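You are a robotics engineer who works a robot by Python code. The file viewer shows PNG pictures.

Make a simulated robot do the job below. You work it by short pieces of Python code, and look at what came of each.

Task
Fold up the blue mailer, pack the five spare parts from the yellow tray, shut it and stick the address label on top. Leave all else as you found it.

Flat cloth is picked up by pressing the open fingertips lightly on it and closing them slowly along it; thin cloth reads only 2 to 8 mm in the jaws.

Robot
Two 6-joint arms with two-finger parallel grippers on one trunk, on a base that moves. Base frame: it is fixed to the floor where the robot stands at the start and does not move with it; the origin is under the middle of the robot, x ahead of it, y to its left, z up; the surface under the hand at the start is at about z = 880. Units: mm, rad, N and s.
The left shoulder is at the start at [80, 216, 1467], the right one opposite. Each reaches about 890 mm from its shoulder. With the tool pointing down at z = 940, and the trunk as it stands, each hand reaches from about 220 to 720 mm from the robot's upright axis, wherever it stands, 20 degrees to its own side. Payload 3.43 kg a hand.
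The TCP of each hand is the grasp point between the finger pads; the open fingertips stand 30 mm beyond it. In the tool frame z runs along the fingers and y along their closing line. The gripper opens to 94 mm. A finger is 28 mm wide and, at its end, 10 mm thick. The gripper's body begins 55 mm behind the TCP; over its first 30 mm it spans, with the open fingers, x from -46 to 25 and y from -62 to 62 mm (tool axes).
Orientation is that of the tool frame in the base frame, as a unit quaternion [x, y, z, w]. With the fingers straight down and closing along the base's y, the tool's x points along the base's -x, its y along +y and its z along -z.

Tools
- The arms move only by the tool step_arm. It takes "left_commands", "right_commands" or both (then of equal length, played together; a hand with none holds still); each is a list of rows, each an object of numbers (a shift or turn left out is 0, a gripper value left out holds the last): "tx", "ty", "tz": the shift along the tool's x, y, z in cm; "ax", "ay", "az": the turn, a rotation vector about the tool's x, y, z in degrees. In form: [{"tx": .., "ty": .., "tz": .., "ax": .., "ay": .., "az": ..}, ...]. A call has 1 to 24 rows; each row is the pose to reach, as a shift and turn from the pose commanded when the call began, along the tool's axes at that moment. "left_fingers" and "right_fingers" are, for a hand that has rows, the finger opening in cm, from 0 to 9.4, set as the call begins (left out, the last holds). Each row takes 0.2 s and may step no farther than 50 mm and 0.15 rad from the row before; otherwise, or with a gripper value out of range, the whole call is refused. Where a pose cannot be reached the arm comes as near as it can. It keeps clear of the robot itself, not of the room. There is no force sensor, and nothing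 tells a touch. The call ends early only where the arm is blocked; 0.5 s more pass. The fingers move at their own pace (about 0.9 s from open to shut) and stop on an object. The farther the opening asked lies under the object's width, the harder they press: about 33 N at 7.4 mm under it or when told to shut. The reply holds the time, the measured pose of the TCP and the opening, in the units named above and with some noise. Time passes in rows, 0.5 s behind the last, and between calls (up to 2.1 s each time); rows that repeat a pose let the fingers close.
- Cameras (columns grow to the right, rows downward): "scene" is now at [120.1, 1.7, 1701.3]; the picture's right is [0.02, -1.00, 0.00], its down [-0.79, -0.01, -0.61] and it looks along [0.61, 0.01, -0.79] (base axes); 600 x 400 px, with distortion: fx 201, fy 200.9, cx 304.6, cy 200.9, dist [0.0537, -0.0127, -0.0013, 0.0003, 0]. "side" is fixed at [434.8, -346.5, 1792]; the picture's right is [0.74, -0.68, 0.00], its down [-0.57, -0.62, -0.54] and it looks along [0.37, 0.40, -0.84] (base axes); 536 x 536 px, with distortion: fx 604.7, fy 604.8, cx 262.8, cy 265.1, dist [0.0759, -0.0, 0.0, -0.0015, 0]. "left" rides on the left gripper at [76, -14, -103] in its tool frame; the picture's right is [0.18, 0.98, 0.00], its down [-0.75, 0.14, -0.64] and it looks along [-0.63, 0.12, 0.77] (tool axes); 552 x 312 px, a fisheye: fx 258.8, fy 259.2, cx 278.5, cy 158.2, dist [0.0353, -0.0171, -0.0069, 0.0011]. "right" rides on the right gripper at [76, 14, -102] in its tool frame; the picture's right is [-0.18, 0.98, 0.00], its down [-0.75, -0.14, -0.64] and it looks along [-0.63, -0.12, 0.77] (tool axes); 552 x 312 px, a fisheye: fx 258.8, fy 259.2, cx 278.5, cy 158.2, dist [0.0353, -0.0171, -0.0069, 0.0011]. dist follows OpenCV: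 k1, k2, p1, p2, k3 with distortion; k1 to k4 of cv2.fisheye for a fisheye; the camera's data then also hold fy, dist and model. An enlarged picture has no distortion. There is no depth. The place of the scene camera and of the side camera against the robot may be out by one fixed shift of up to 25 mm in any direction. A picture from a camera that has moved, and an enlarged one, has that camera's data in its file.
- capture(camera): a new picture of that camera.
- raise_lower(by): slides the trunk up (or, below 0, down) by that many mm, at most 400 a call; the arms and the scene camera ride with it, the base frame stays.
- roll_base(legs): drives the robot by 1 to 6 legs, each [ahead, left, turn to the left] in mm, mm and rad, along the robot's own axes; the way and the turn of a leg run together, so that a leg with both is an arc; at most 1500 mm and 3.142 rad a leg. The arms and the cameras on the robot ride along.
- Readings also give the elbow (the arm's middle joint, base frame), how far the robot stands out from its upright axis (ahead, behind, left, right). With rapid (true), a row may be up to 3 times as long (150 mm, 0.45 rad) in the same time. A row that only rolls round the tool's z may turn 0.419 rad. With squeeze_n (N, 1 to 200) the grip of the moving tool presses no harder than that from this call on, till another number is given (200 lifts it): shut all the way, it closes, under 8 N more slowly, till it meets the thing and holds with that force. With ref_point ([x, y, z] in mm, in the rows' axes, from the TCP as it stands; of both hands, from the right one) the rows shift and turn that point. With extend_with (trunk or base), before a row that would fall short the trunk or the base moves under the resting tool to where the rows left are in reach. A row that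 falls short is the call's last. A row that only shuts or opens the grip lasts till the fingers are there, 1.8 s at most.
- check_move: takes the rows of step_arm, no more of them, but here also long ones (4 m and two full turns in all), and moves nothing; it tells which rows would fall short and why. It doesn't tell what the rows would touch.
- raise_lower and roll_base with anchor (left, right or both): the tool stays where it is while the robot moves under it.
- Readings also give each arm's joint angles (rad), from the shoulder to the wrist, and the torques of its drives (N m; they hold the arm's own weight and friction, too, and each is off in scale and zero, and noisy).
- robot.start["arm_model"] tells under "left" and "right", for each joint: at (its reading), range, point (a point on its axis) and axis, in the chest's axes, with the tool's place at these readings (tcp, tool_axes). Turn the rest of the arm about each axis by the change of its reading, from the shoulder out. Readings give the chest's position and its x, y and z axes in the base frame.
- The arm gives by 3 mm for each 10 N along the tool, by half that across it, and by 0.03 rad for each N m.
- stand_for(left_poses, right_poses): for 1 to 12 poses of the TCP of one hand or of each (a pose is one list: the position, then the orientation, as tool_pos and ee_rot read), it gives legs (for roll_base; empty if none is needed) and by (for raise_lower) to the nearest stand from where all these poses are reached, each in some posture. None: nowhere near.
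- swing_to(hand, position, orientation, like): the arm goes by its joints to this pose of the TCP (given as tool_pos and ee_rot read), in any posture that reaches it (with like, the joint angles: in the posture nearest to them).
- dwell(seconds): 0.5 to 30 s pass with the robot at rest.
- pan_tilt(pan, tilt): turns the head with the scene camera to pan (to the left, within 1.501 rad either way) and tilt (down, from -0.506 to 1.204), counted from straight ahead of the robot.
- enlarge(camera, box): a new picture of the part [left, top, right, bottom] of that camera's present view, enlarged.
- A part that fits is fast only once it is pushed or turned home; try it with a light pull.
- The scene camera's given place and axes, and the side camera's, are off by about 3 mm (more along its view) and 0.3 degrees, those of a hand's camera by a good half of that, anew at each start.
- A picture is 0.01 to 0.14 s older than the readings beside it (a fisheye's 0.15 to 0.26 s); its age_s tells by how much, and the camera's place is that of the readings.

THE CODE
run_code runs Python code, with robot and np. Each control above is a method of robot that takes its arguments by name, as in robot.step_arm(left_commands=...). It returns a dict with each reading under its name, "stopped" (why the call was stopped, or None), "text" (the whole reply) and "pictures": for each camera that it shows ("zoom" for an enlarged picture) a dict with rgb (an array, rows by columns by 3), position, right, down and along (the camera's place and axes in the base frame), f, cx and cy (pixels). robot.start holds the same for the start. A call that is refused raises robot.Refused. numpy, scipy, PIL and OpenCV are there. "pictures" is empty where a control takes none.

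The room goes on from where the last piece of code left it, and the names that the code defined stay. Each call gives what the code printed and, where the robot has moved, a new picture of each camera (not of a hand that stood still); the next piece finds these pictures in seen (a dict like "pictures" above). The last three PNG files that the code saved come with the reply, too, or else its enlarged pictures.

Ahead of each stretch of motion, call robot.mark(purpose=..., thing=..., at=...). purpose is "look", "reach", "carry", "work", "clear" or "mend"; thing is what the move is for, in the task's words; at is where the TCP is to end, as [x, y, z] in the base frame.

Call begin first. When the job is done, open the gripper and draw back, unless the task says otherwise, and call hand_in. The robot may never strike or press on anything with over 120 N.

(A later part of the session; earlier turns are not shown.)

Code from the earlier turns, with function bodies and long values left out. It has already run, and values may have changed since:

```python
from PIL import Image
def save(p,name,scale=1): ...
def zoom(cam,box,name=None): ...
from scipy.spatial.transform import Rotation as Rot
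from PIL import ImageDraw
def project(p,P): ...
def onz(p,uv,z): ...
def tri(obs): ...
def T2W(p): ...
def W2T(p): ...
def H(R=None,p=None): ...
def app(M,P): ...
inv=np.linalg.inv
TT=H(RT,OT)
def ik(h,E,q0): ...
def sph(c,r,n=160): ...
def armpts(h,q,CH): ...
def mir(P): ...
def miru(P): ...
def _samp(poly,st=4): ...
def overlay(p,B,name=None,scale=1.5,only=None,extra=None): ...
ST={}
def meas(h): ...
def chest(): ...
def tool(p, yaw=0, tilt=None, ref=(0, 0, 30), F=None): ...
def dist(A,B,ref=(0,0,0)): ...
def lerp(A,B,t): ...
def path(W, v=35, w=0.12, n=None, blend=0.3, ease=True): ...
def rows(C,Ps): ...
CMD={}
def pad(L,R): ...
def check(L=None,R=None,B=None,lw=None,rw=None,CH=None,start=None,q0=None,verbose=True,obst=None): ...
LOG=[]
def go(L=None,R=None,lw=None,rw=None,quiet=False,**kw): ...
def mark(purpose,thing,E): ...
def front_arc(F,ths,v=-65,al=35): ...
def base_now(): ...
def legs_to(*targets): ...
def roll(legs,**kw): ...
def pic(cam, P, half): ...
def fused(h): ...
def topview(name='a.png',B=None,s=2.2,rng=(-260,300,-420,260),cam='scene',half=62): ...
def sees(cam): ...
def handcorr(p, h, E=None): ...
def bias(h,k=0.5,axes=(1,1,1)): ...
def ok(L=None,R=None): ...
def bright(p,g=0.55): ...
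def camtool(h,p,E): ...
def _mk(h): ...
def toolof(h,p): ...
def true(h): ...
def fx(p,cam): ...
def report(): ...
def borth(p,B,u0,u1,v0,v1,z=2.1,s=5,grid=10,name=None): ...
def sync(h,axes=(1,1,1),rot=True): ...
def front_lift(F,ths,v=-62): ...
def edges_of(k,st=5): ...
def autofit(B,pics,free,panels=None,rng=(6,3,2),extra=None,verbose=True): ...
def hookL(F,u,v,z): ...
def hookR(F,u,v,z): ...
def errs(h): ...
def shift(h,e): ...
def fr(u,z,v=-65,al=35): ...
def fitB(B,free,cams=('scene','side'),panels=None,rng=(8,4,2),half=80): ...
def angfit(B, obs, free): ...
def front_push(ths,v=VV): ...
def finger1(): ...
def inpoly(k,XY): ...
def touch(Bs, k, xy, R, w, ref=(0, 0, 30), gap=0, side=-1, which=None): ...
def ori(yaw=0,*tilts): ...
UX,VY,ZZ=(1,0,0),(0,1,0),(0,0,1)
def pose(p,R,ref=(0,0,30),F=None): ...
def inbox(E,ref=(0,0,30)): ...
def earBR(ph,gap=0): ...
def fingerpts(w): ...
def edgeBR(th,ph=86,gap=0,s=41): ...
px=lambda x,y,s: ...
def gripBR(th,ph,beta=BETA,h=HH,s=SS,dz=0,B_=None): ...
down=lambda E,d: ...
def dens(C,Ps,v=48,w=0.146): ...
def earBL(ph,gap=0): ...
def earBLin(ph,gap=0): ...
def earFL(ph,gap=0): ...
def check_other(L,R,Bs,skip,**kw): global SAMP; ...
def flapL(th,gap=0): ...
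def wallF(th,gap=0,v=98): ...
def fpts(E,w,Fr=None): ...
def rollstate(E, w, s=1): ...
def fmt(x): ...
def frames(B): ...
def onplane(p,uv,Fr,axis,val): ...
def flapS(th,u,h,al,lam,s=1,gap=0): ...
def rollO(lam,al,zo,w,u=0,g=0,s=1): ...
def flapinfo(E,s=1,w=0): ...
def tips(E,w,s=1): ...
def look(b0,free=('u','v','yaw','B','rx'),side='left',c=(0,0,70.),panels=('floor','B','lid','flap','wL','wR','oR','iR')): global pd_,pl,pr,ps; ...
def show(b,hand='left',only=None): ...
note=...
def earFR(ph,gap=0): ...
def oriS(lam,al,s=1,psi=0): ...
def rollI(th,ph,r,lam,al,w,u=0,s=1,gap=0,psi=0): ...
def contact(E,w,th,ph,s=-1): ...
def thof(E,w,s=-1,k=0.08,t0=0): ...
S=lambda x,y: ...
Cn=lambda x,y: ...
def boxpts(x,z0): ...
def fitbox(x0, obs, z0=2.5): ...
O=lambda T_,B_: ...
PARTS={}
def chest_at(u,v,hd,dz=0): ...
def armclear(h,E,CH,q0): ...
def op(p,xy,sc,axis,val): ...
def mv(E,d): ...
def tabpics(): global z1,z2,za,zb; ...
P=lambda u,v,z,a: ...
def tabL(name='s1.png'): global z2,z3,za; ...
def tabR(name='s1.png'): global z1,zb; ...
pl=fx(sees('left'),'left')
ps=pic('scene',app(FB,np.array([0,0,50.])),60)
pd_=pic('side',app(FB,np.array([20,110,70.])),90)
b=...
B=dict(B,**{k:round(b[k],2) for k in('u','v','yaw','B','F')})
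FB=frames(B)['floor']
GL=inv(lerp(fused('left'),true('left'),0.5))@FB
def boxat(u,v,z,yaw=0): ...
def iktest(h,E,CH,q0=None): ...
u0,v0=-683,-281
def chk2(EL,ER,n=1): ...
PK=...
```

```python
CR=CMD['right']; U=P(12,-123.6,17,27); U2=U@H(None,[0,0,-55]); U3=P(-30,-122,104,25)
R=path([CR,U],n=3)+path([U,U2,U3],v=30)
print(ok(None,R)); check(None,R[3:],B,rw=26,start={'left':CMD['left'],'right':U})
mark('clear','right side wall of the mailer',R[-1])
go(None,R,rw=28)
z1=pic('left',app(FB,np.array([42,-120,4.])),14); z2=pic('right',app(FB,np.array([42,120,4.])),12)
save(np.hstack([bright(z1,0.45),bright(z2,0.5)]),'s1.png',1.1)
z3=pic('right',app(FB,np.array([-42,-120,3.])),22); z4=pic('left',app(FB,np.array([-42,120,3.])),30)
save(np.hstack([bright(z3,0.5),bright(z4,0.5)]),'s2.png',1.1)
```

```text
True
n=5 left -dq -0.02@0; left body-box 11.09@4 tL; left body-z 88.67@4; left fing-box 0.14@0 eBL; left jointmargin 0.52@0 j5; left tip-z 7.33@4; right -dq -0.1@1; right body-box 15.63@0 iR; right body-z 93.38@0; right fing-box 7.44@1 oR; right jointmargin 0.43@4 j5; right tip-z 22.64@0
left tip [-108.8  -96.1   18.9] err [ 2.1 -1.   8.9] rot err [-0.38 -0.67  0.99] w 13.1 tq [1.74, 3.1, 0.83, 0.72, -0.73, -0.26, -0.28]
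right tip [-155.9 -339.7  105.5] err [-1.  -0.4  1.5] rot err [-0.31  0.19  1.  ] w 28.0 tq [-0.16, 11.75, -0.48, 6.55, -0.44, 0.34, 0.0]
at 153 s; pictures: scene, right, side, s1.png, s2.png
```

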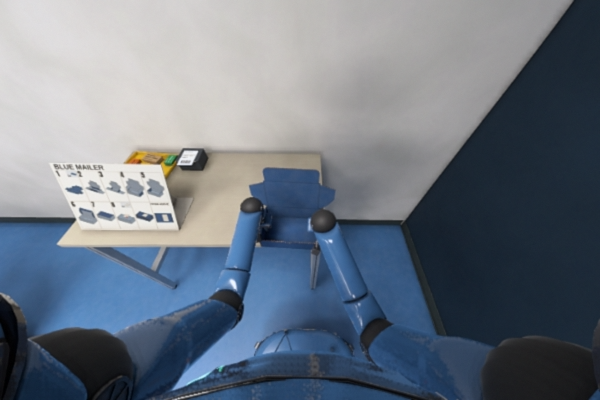

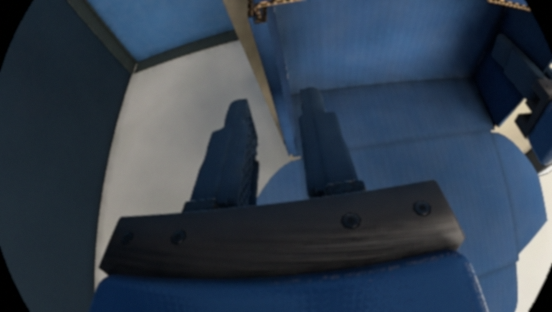

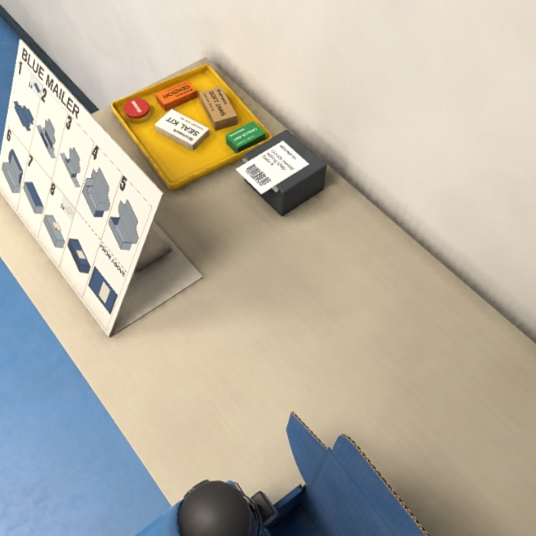

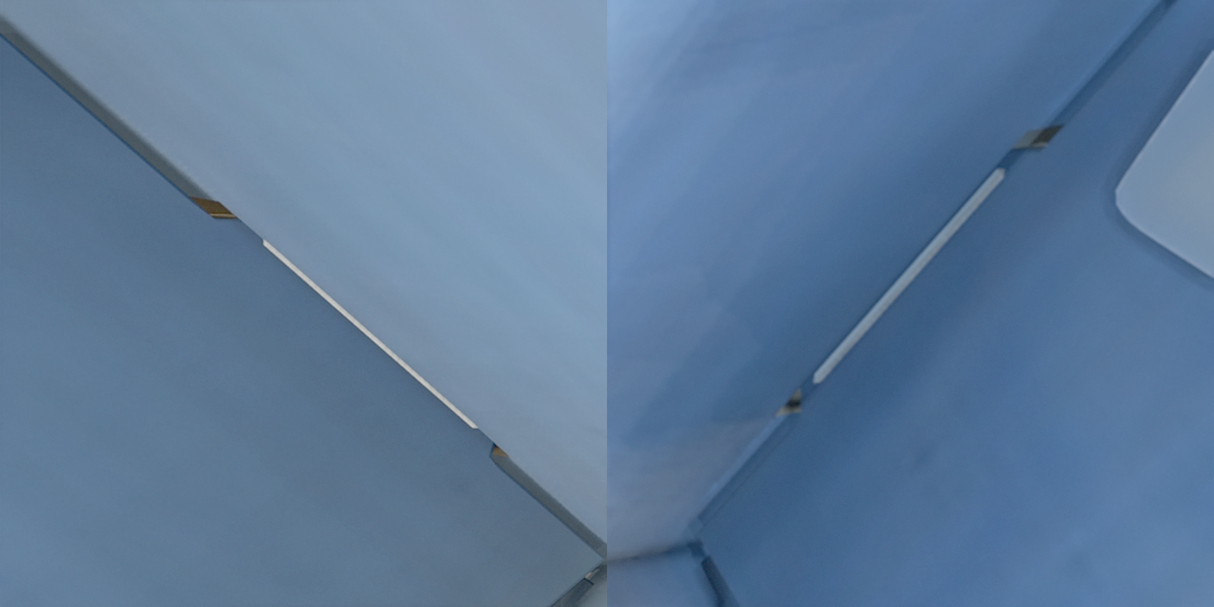

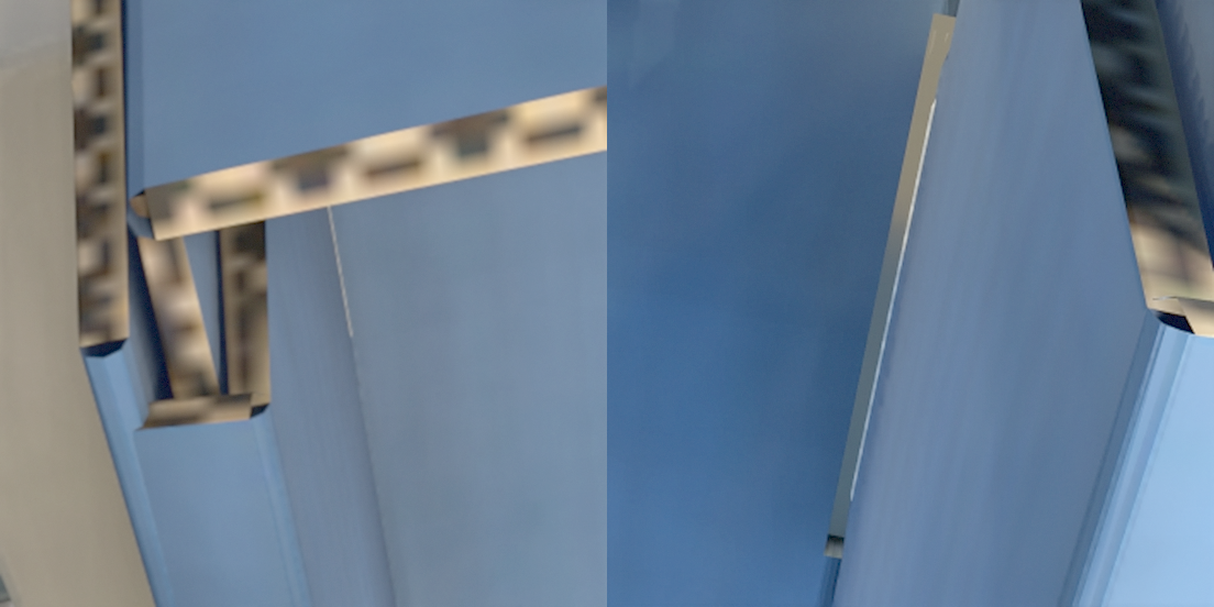

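```python
z1=pic('left',app(FB,np.array([31,-120,3.])),5); save(bright(z1,0.45),'s1.png',1.8)
z2=pic('right',app(FB,np.array([31,120,3.])),5); save(bright(z2,0.45),'s2.png',1.8)
print(z1['f'],z2['f'],z1['rgb'].shape)
```

```text
2059.2 2059.2 (552, 552, 3)
at 153 s; pictures: s1.png, s2.png
```

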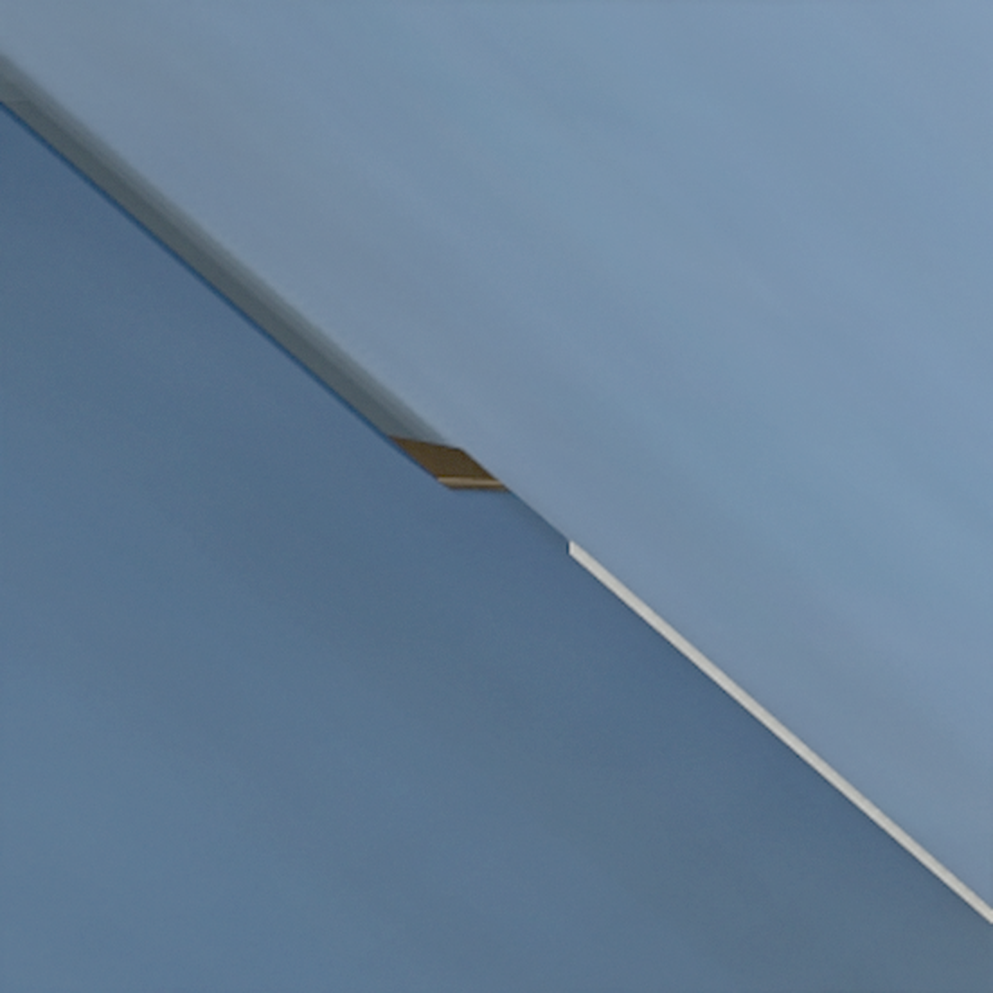

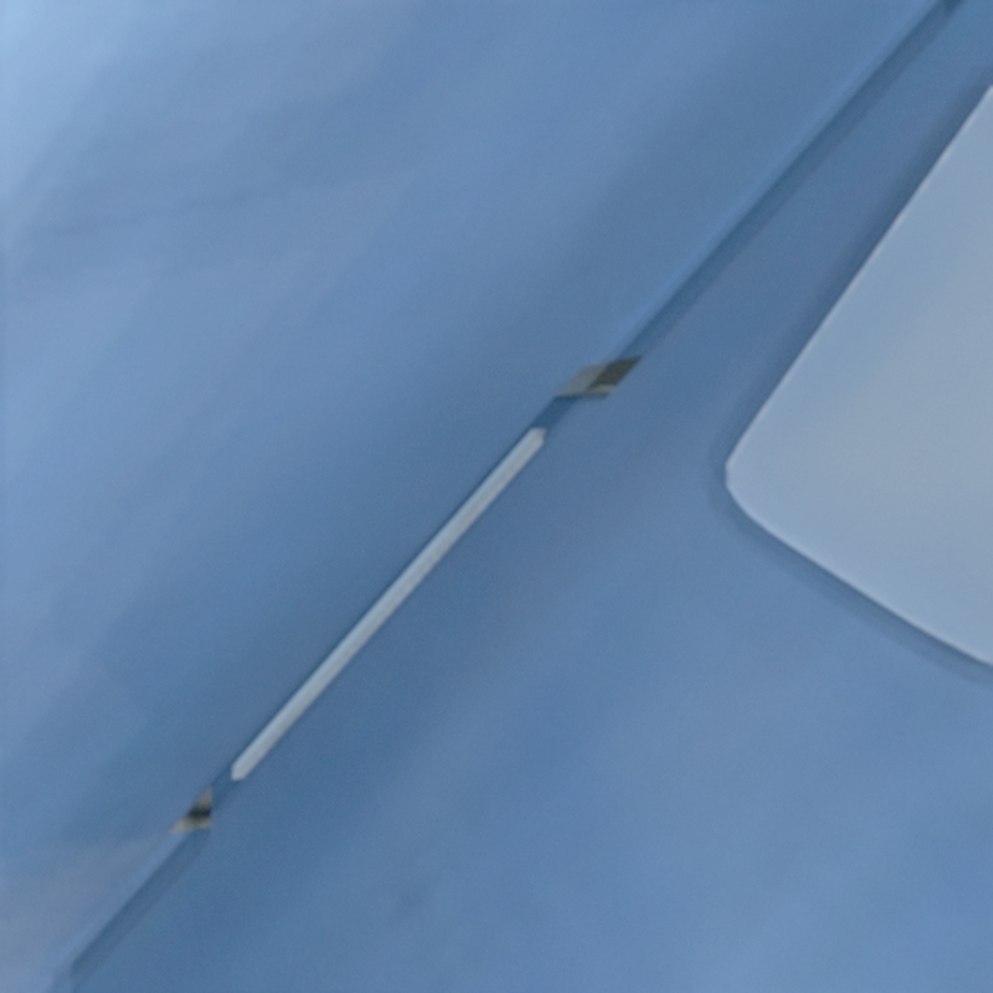

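```python
sl=[op(z1,q,1.8,2,2.) for q in [(460,448),(512,490),(993,910)]]; print(sl)
for dv in (0.2,1.0):
    v=sl[1][1]-dv
    print(dv,[op(z1,q,1.8,1,v) for q in [(390,438),(445,489),(0,102),(570,553),(993,925)]])
print(op(z1,(390,438),1.8,2,2.))
print(np.linalg.norm(np.array(z1['position'])-app(FB,np.array([31,-120,3.]))), z1['f'], z1['cx'])
```

```text
[array([  28.98, -121.15,    2.  ]), array([  30.91, -120.95,    2.  ]), array([  52.95, -120.68,    2.  ])]
0.2 [array([  27.63, -121.15,    3.49]), array([  29.94, -121.15,    3.58]), array([  13.27, -121.15,    3.6 ]), array([  33.84, -121.15,    2.24]), array([  53.77, -121.15,    2.21])]
1.0 [array([  28.07, -121.95,    3.03]), array([  30.39, -121.95,    3.12]), array([  13.67, -121.95,    3.14]), array([  34.31, -121.95,    1.77]), array([  54.31, -121.95,    1.75])]
[  29.08 -123.75    2.  ]
294.69352387071723 2059.2 3475.4
at 153 s; pictures: none, as the robot has not moved
```

```python
robot.mark(purpose='look',thing='way to the yellow tray',at=[float(x) for x in np.round(ST['left_tool_pos'])])
r=note(robot.pan_tilt(pan=1.05,tilt=0.75))
sc=fx(sees('scene'),'scene')
I=Image.fromarray(sc['rgb']).resize((1200,800),Image.LANCZOS); D=ImageDraw.Draw(I)
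def dline(P,col):
    Q=np.array([T2W(np.array(a)+(np.array(b_)-np.array(a))*t) for a,b_ in zip(P[:-1],P[1:]) for t in np.linspace(0,1,40)])
    okk=(Q-np.array(sc['position']))@np.array(sc['along'])>200
    for x,y in project(sc,Q[okk]): D.ellipse([2*x-1,2*y-1,2*x+1,2*y+1],fill=col)
zf=-880.8
dline([(-1082,0,zf),(-1082,1540,zf),(170,1540,zf),(170,815,zf),(-430,815,zf),(-430,0,zf)],'red')
I.save('s1.png')
```

```text
at 155 s; pictures: scene, side, s1.png
```

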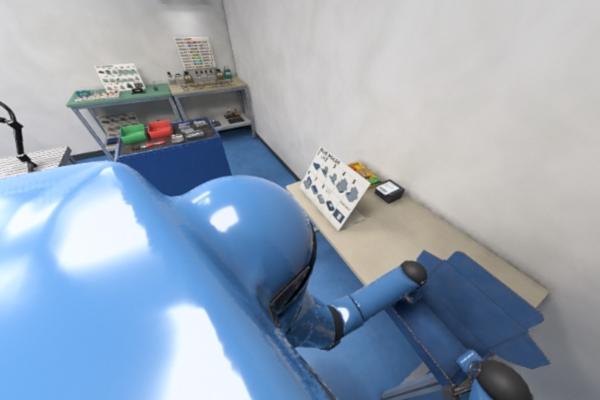

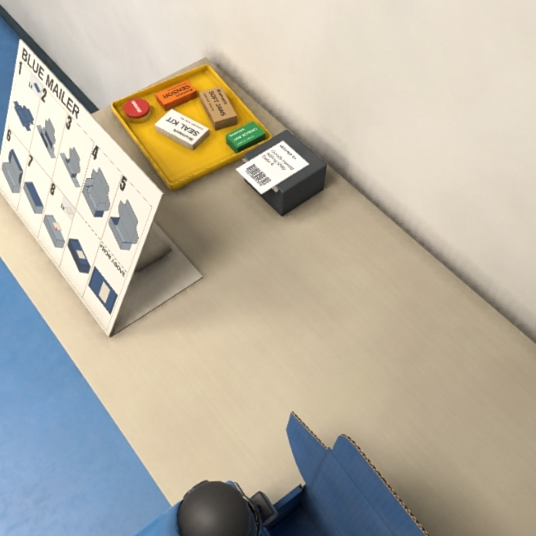

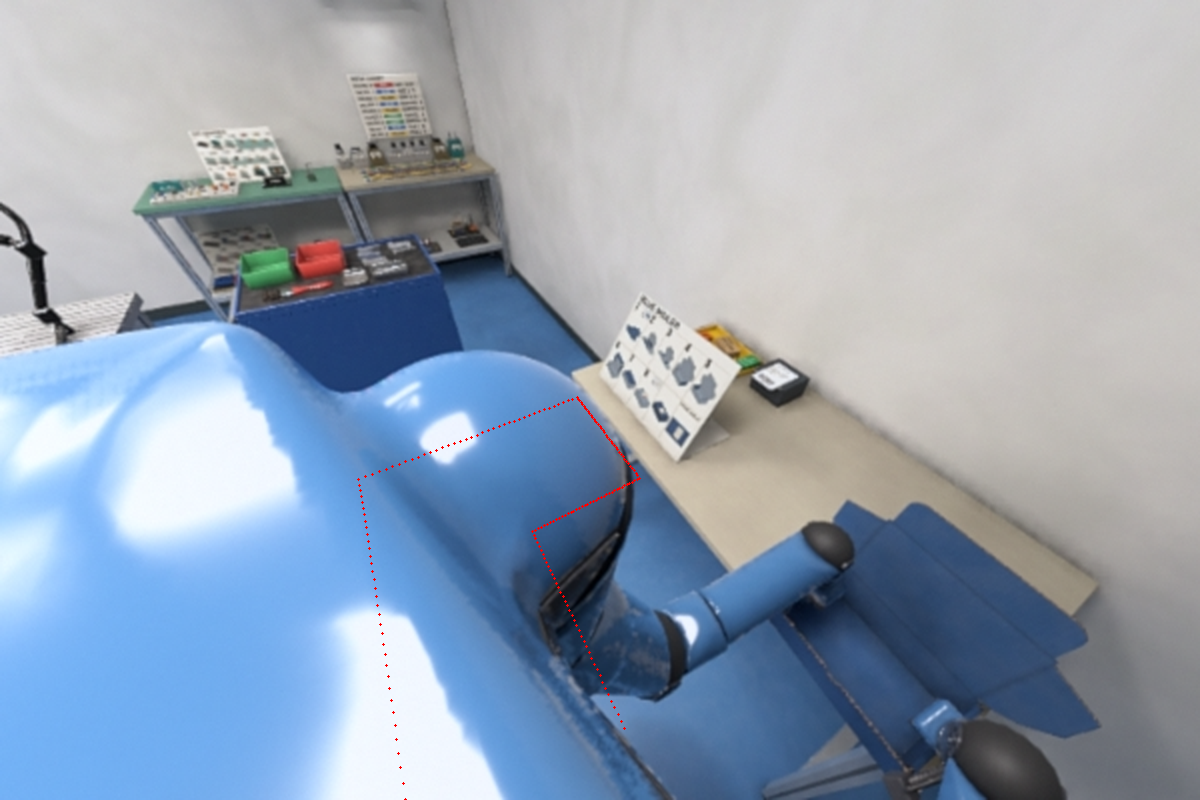

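```python
z=pic('scene',onz(sc,(175,140),800.),70); save(bright(z,0.8),'s1.png',1.8)
for h in (700,800,880,950,1000):
    print(h,[np.round(W2T(onz(sc,q,float(h)))[:2]).tolist() for q in [(219,133),(117,158),(209,117),(121,127)]])
pl=fx(sees('left'),'left'); z=zoom('left',[420,0,552,200]); save(bright(z,0.8),'s2.png',1.6)
print([np.round(W2T(onz(sc,q,0.))[:2]).tolist() for q in [(232,175),(255,137),(300,180)]])
```

```text
700 [[-329.0, 2234.0], [-1264.0, 2125.0], [-328.0, 2771.0], [-1265.0, 2901.0]]
800 [[-357.0, 1998.0], [-1201.0, 1899.0], [-355.0, 2483.0], [-1202.0, 2600.0]]
880 [[-378.0, 1809.0], [-1150.0, 1719.0], [-377.0, 2253.0], [-1151.0, 2360.0]]
950 [[-397.0, 1644.0], [-1105.0, 1562.0], [-396.0, 2051.0], [-1106.0, 2150.0]]
1000 [[-411.0, 1527.0], [-1073.0, 1449.0], [-409.0, 1907.0], [-1074.0, 1999.0]]
[[-309.0, 2404.0], [403.0, 3397.0], [488.0, 1812.0]]
at 155 s; pictures: s1.png, s2.png
```

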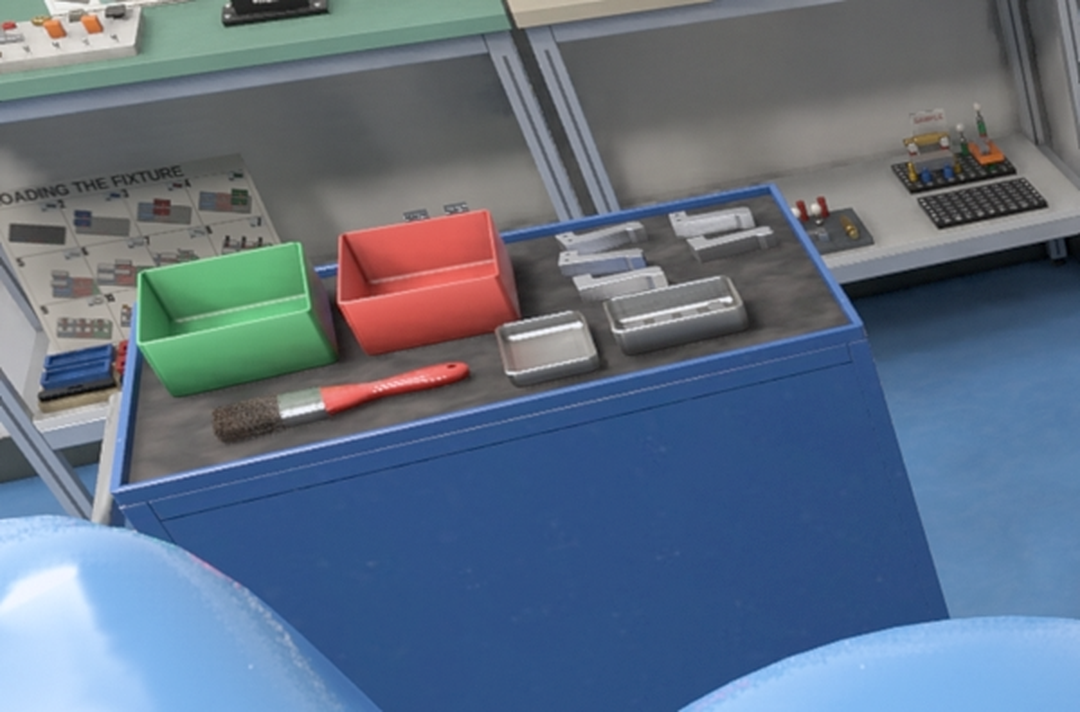

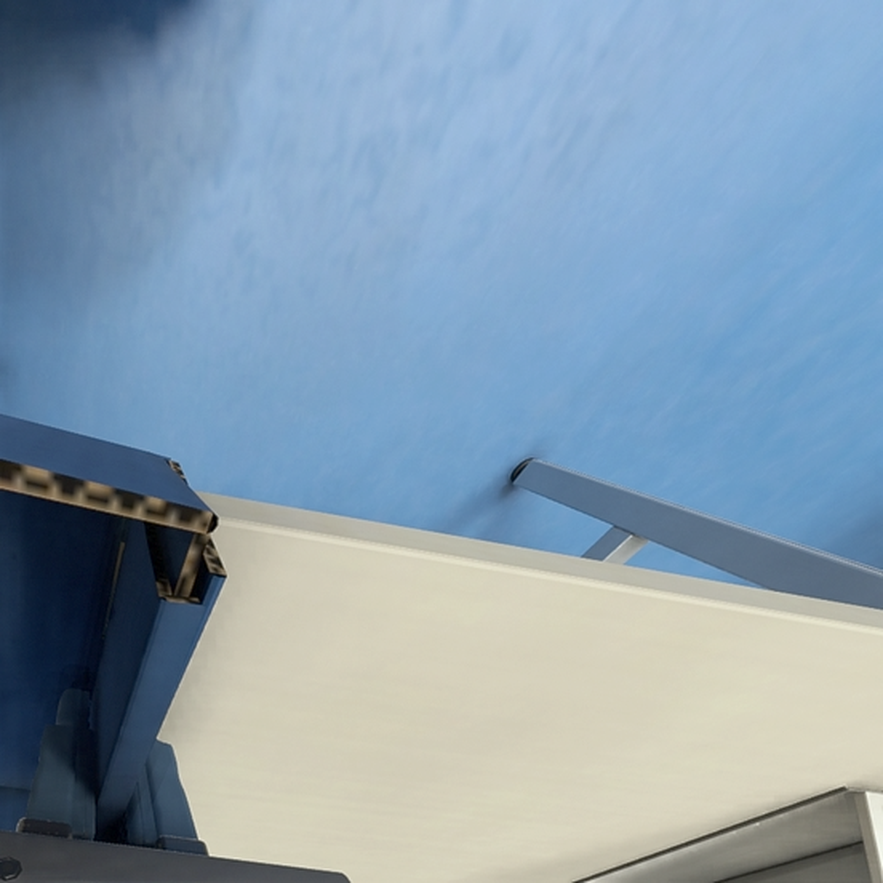

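```python
SC0=sc; Z0=pic('scene',onz(sc,(175,140),800.),70)
CL=CMD['left']; CR=CMD['right']
EL1=mv(CL,[0,0,9+22]); EL2=boxat(u0+390,v0+40,24)@inv(GL)
ER1=mv(CR,[0,-10,22]); ER2=tool([u0+385,v0-185,135],0,[(VY,-22)] if False else None) if False else pose([u0+385,v0-185,135],ori(0,(VY,-24)),F=TT)
L=path([CL,EL1,EL2],n=10,blend=0.3); R=path([CR,ER1,ER2],n=10,blend=0.3)
for E in L: print(np.round(W2T((E@GL)[:3,3])))
print(ok(L,R))
mark('carry','mailer',L[-1])
go(L,R,rw=56)
def boxnow():
    F=lerp(fused('left'),true('left'),0.5)@GL; X=inv(TT)@F; e=Rot.from_matrix(X[:3,:3]).as_euler('xyz',degrees=True)
    return dict(B,u=X[0,3],v=X[1,3],dz=X[2,3],yaw=e[2],rx=e[0],ry=e[1],pv=0)
b0=boxnow(); print({k:round(b0[k],1) for k in('u','v','dz','yaw','rx','ry')})
pl=fx(sees('left'),'left'); pr=fx(sees('right'),'right')
overlay(dict(pl,rgb=bright(pl,0.6)),b0,'s1.png',2); overlay(dict(pr,rgb=bright(pr,0.6)),b0,'s2.png',2)
```

```text
[-124. -217.    3.]
[-140. -219.   15.]
[-160. -222.   19.]
[-181. -225.   21.]
[-202. -228.   22.]
[-222. -231.   23.]
[-243. -234.   23.]
[-264. -237.   24.]
[-285. -240.   24.]
[-293. -241.   24.]
True
left tip [-290.  -122.1   42.4] err [-0.5 -3.7 -0.5] rot err [-0.01 -0.25  0.58] w 13.1 tq [-0.31, 2.98, 0.72, 7.85, 0.04, 0.65, -0.22]
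right tip [-296.3 -465.6  138.5] err [1.7 0.4 3.5] rot err [-0.46  0.41  0.69] w 55.8 tq [-0.41, 3.35, 0.07, 6.55, -0.2, 0.53, -0.06]
{'u': np.float64(-292.5), 'v': np.float64(-244.7), 'dz': np.float64(23.6), 'yaw': np.float64(0.6), 'rx': np.float64(0.0), 'ry': np.float64(-0.2)}
at 158 s; pictures: scene, right, left, side, s1.png, s2.png
```

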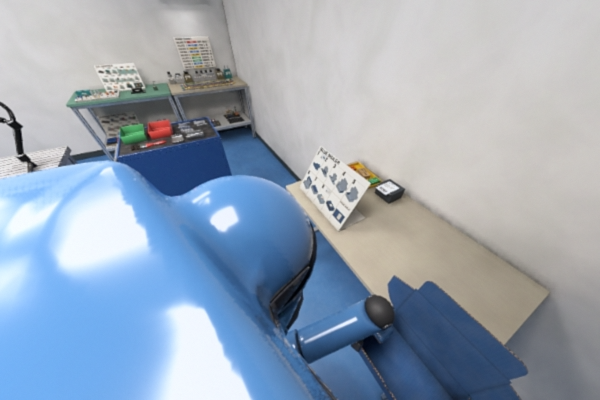

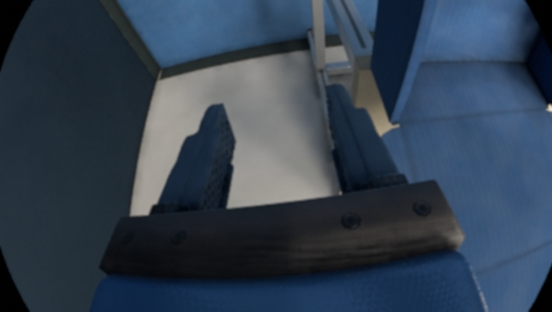

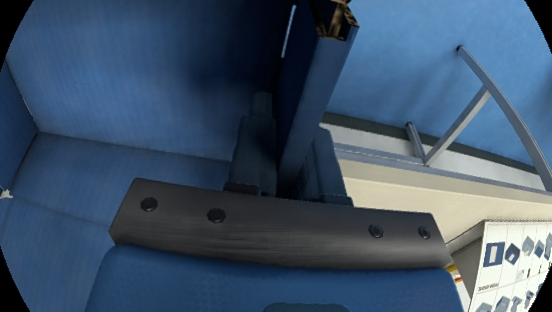

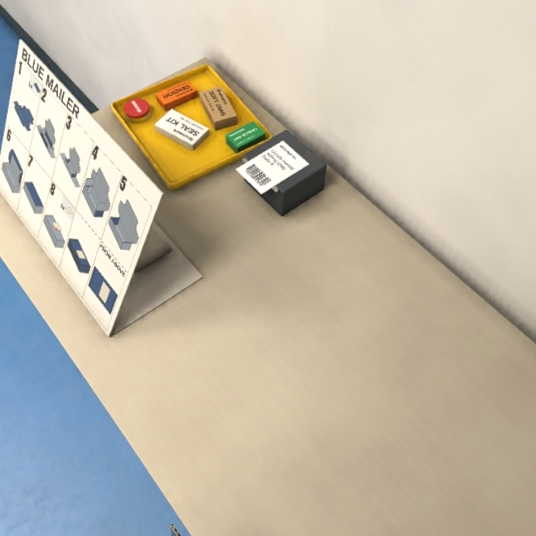

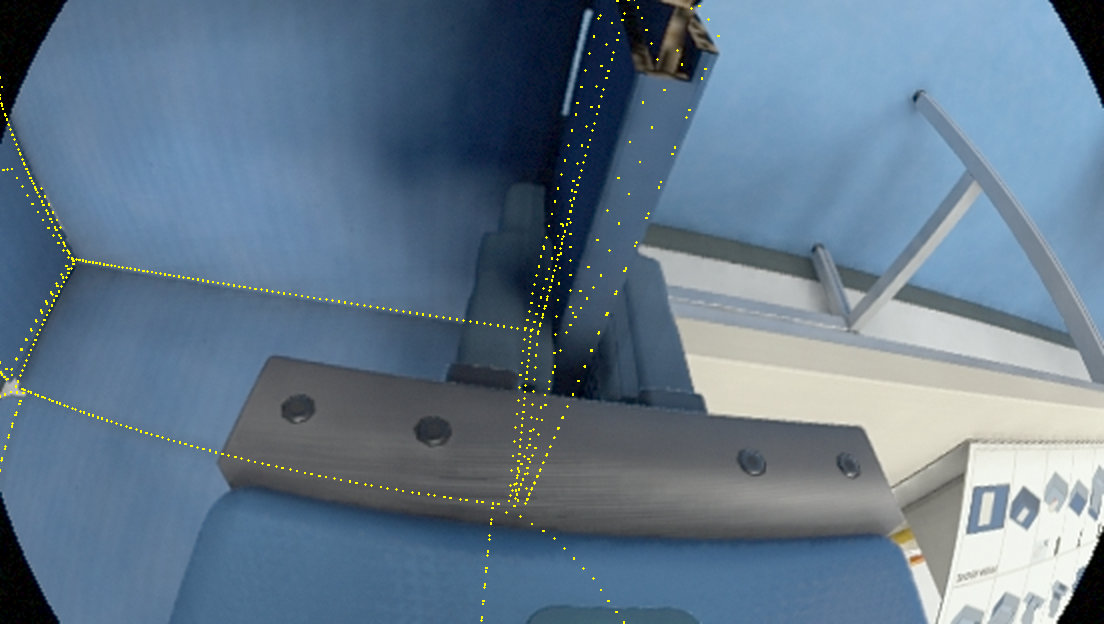

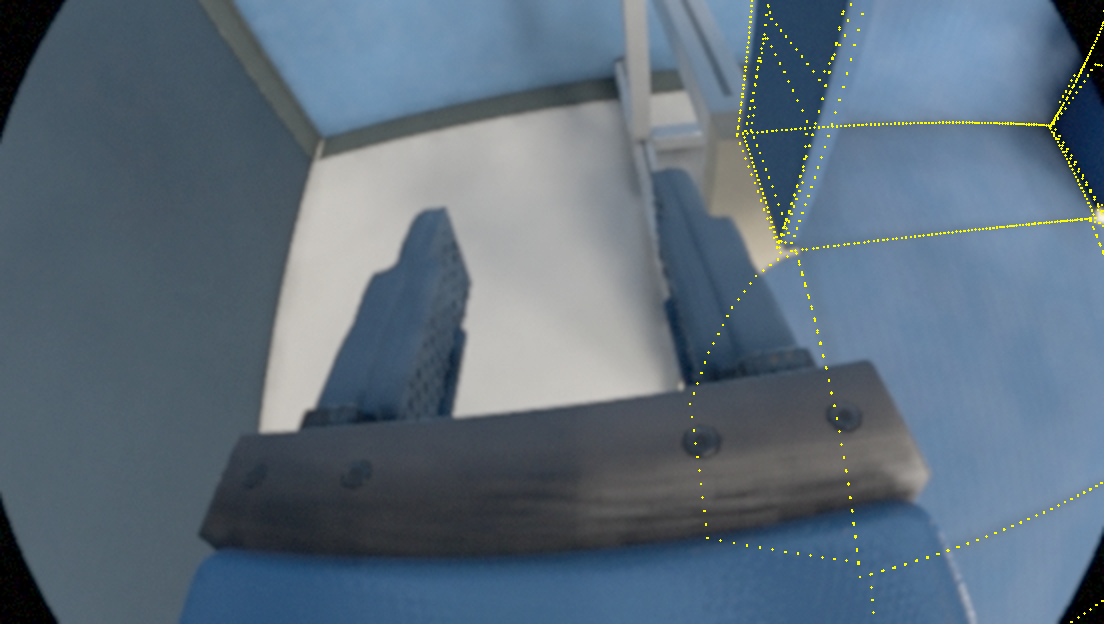

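```python
legs=legs_to((-680,620,0)); print(legs)
d=T2W(np.array([-680,620,0.]))-T2W(np.array([-683,-281,0.]))
robot.mark(purpose='carry',thing='mailer',at=[float(x) for x in np.round(CMD['left'][:3,3]+d)])
roll(legs)
sc=fx(sees('scene'),'scene')
Z1=pic('scene',T2W(np.array([-750,1900,0.])),110); save(bright(Z1,0.8),'s1.png',1.8)
```

```text
[[-7.7, 899.5, 0.0079]]
None base [0.4, 553.5, -0.075] [-683.965  642.928  586.   ]
left tip [-298.1  805.2   41.7] err [-1.  -3.9 -0.3] rot err [-0.01 -0.18  0.67] w 13.1 tq [-0.27, 3.78, 0.98, 8.03, -0.03, 0.59, -0.2]
right tip [-302.3  458.6  138. ] err [ 1.7 -2.7  4.2] rot err [-0.54  0.37  0.67] w 55.8 tq [0.31, 3.38, -0.03, 6.02, -0.22, 0.45, -0.04]
at 164 s; pictures: scene, right, left, side, s1.png
```

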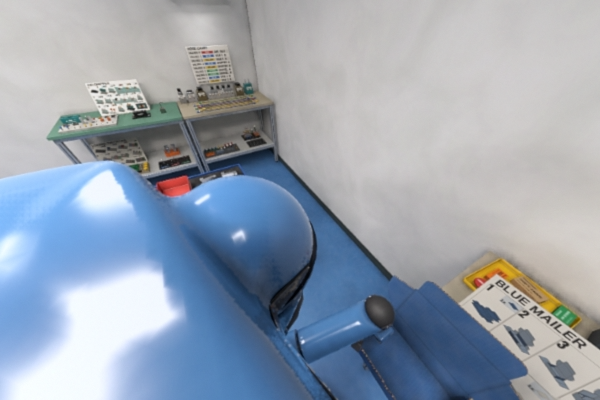

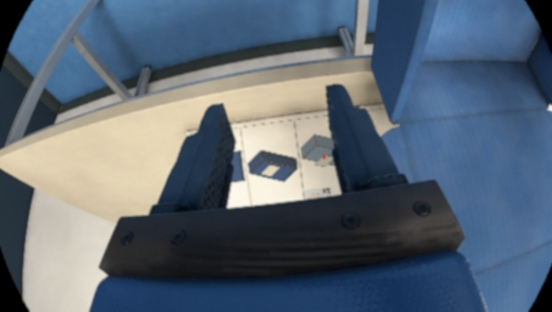

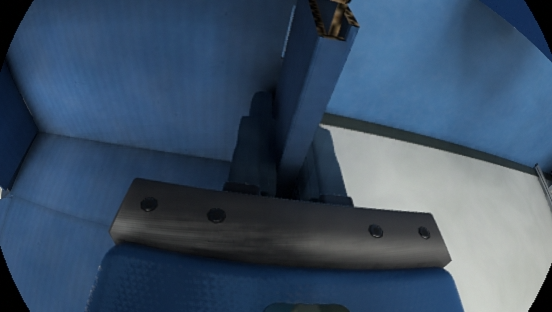

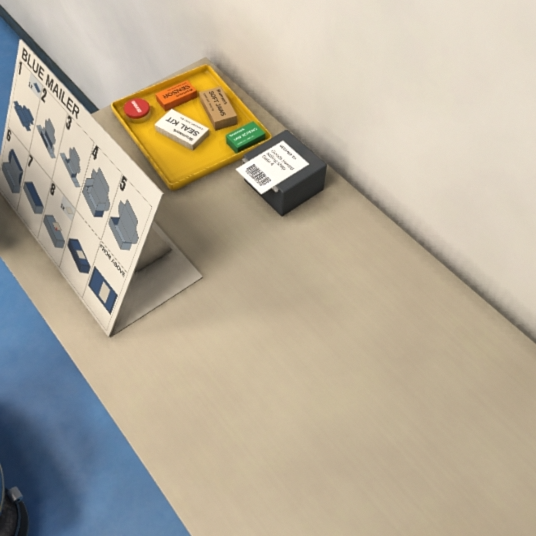

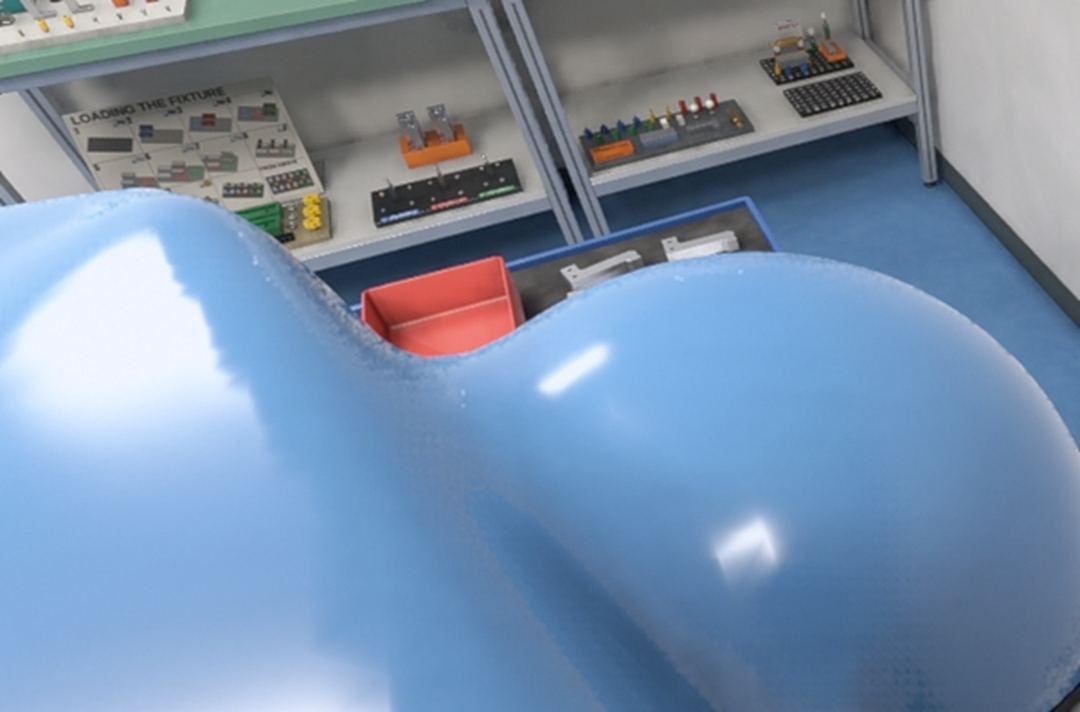

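```python
for a,b_ in [((774,184),(748,197)),((488,209),(501,256))]:
    X,res=tri([(Z0,px(*a,1.8)),(Z1,px(*b_,1.8))]); print(np.round(W2T(X)),X[2].round(),res)
X,_=tri([(Z0,px(774,184,1.8)),(Z1,px(748,197,1.8))])
print([np.round(W2T(onz(Z0,px(*q,1.8),X[2]))) for q in [(863,326),(111,490)]])
pl=fx(sees('left'),'left'); print(np.round(W2T(onz(pl,(515,8),0.))),np.round(W2T(onz(pl,(540,30),0.))))
print(ST['stands out'])
```

```text
[-415. 1967.   98.] 978.0 [0.4 0.4]
[-725. 1903.  149.] 1030.0 [0.9 0.9]
[array([-413., 1508.,   98.]), array([-1089.,  1513.,    98.])]
[-495. 1860. -881.] [-507. 2122. -881.]
[413.0, 398.0, 380.0, 380.0]
at 164 s; pictures: none, as the robot has not moved
```

```python
robot.mark(purpose='look',thing='gap between cart and table',at=[float(x) for x in np.round(ST['left_tool_pos'])])
r=note(robot.pan_tilt(pan=-0.15,tilt=1.15))
sc=fx(sees('scene'),'scene')
save(bright(sc,0.75),'s1.png',2)
z=zoom('side',[0,400,130,536]); save(bright(z,0.6),'s2.png',1.5)
```

```text
at 166 s; pictures: scene, side, s1.png, s2.png
```

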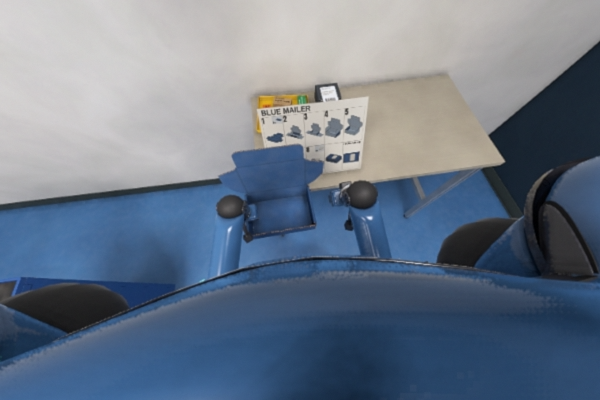

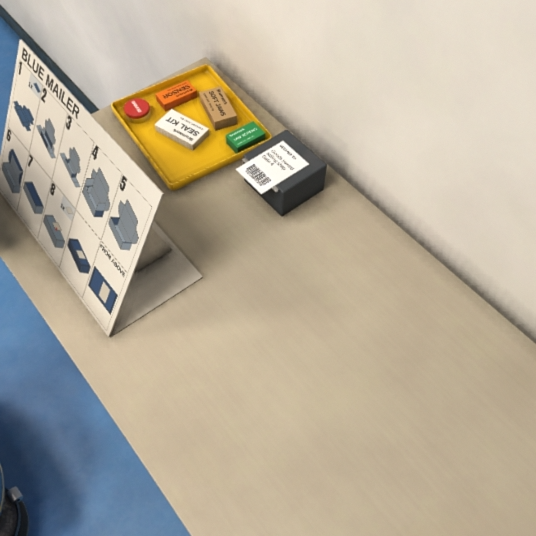

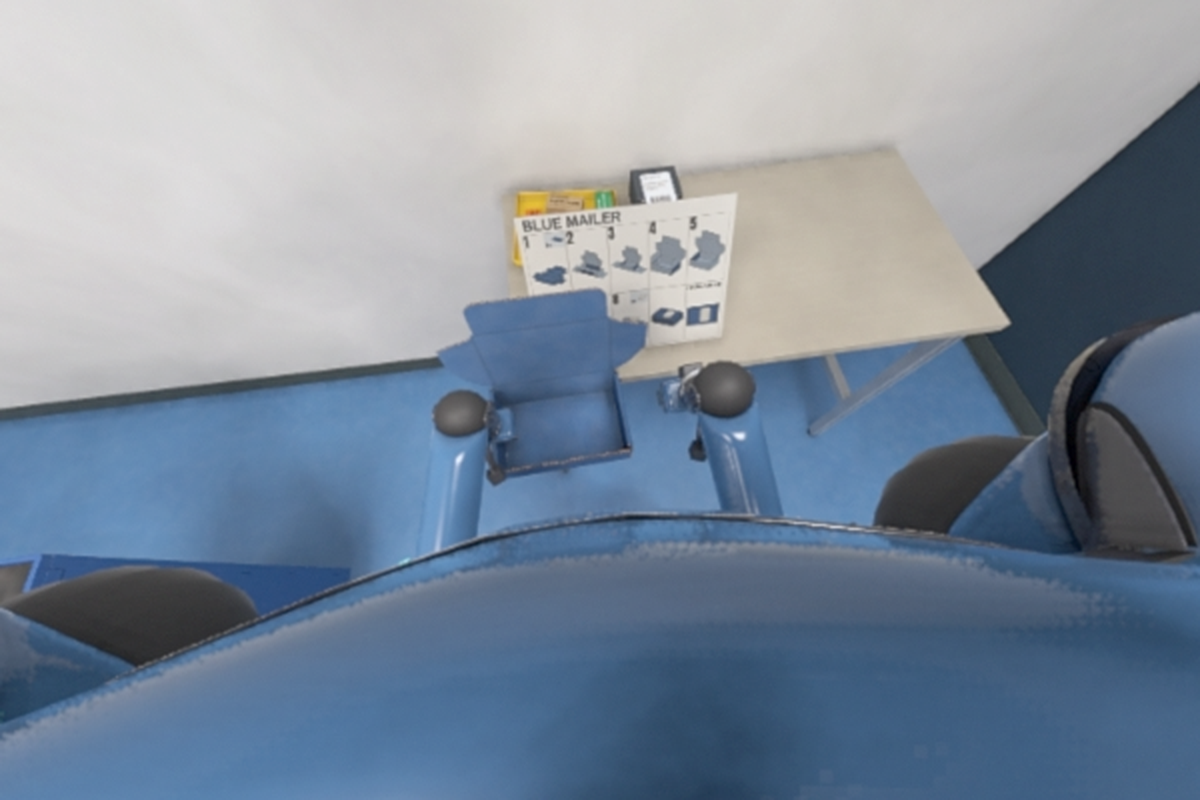

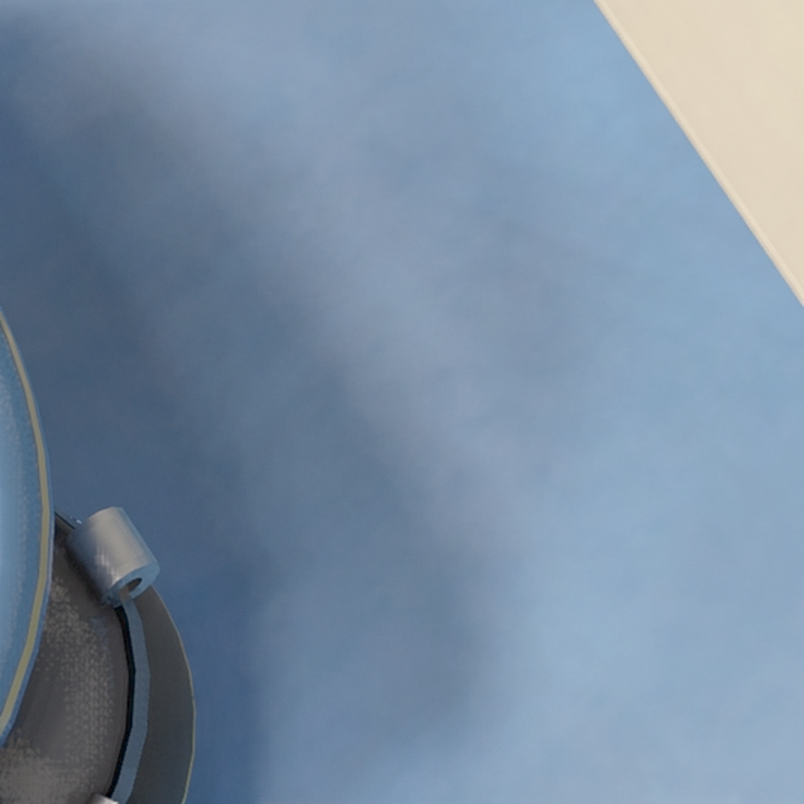

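```python
sd=fx(sees('side'),'side')
for q in [(10,500),(0,400),(0,535),(0,260)]:
    print(q,[np.round(W2T(onz(sd,q,float(h)))[:2]).tolist() for h in (0,250,1100)])
zc=pic('scene',T2W(np.array([-413,1508,-300.])),100); save(bright(zc,0.7),'s1.png',1.8)
zl=pic('scene',T2W(np.array([-148,743,-860.])),16); save(bright(zl,0.7),'s2.png',1.2)
print(np.round(W2T(onz(sc,(21,277.5),978.))),np.round(W2T(onz(sc,(175,285),100.))),np.round(W2T(onz(sc,(282.5,236),0.))),np.round(W2T(onz(sc,(406,217),0.))))
print(np.round(W2T(sc['position'])), robot.start['text'][:1200])
print([ (l[1].get('clock'),l[1].get('stands out')) for l in LOG])
```

```text
(10, 500) [[-505.0, 523.0], [-462.0, 420.0], [-315.0, 69.0]]
(0, 400) [[-403.0, 811.0], [-374.0, 668.0], [-275.0, 182.0]]
(0, 535) [[-564.0, 457.0], [-512.0, 363.0], [-338.0, 43.0]]
(0, 260) [[-179.0, 1289.0], [-181.0, 1080.0], [-188.0, 369.0]]
[-411. 1517.   97.] [-410. 1541. -781.] [-147.  753. -881.] [-137. -344. -881.]
[-594.  633.  815.] clock: 0.0
left_tool_pos: [590.6, 241.9, 1063.0]
left_ee_rot: [0.0, 1.0, 0.001, 0.0]
left_grip_width: 94.1
left_joint angles: [0.052, 0.506, 0.0, 1.506, 0.0, -2.011, -0.052]
left_joint torques: [0.02, 14.7, 0.71, 7.59, 0.03, 0.23, -0.24]
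left_elbow: [288.1, 226.1, 1167.3]
right_tool_pos: [590.3, -272.6, 1065.1]
right_ee_rot: [0.0, 1.0, 0.001, 0.0]
right_grip_width: 94.2
right_joint angles: [0.115, 0.511, 0.0, 1.499, 0.0, -2.011, -0.115]
right_joint torques: [-0.34, 18.84, 0.13, 5.95, -0.27, -0.08, -0.08]
right_elbow: [286.1, -239.2, 1171.4]
trunk travel left (down, up): [-798.0, 42.0]
robot x, y, heading: [0.7, -0.8, 0.005]
stands out: [637.0, 332.0, 305.0, 336.0]
chest position: [0.8, -0.5, 1467.3]
chest axes: [[1.0, 0.0, -0.0003], [0.0, 1.0, 0.0], [0.0003, 0.0, 1.0]]
head pan, tilt: [0.019, 0.918]
[(6.6, [612.0, 382.0, 336.0, 404.0]), (8.2, [565.0, 382.0, 336.0, 404.0]), (11.5, [604.0, 382.0, 336.0, 327.0]), (13.0, [604.0, 382.0, 336.0, 327.0]), (15.8, [605.0, 382.0, 336.0, 327.0]), (19.6, [694.0, 382.0, 336.0, 327.0]), (23.3, [559.0, 382.0, 336.0, 337.0]), (28.8, [545.0, 394.0, 367.0, 359.0]), (31.3, [546.0, 394.0, 367.0, 356.0]), (32.4, [546.0, 394.0, 367.0, 356.0]), (34.1, [546.0, 394.0, 367.0, 356.0]), (35.3, [546.0, 394.0, 367.0, 356.0]), (37.3, [544.0, 394.0, 367.0, 356.0]), (39.3, [545.0, 394.0, 367.0, 356.0]), (44.8, [610.0, 380.0, 368.0, 356.0]), (48.8, [608.0, 380.0, 368.0, 356.0]), (52.2, [499.0, 380.0, 368.0, 356.0]), (56.2, [627.0, 380.0, 368.0, 356.0]), (58.0, [585.0, 380.0, 368.0, 356.0]), (59.8, [479.0, 380.0, 368.0, 356.0]), (62.2, [586.0, 380.0, 368.0, 356.0]), (64.9, [676.0, 380.0, 368.0, 356.0]), (65.8, [677.0, 380.0, 368.0, 356.0]), (68.7, [475.0, 380.0, 368.0, 356.0]), (72.2, [602.0, 380.0, 473.0, 356.0]), (76.3, [499.0, 380.0, 412.0, 356.0]), (81.0, [475.0, 380.0, 368.0, 356.0]), (83.6, [475.0, 380.0, 368.0, 356.0]), (87.8, [475.0, 380.0, 368.0, 356.0]), (95.6, [599.0, 399.0, 368.0, 356.0]), (96.2, [599.0, 399.0, 368.0, 356.0]), (98.1, [600.0, 399.0, 385.0, 356.0]), (101.0, [600.0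, 399.0, 470.0, 356.0]), (103.7, [609.0, 399.0, 415.0, 356.0]), (106.2, [606.0, 399.0, 460.0, 356.0]), (108.1, [607.0, 399.0, 415.0, 356.0]), (110.5, [607.0, 399.0, 368.0, 356.0]), (112.2, [607.0, 399.0, 368.0, 356.0]), (113.4, [607.0, 399.0, 368.0, 356.0]), (114.6, [607.0, 399.0, 368.0, 356.0]), (118.0, [601.0, 399.0, 368.0, 356.0]), (122.6, [602.0, 399.0, 368.0, 356.0]), (124.4, [602.0, 399.0, 368.0, 356.0]), (127.8, [602.0, 399.0, 368.0, 431.0]), (130.1, [602.0, 399.0, 368.0, 387.0]), (134.1, [602.0, 399.0, 368.0, 356.0]), (136.1, [602.0, 399.0, 368.0, 356.0]), (138.0, [602.0, 399.0, 368.0, 356.0]), (140.1, [602.0, 399.0, 368.0, 356.0]), (143.3, [587.0, 399.0, 368.0, 356.0]), (144.1, [587.0, 399.0, 368.0, 356.0]), (145.8, [588.0, 399.0, 368.0, 356.0]), (146.8, [594.0, 399.0, 368.0, 356.0]), (150.4, [596.0, 399.0, 368.0, 356.0]), (153.1, [596.0, 399.0, 368.0, 356.0]), (157.8, [413.0, 399.0, 368.0, 356.0])]
at 166 s; pictures: s1.png, s2.png
```

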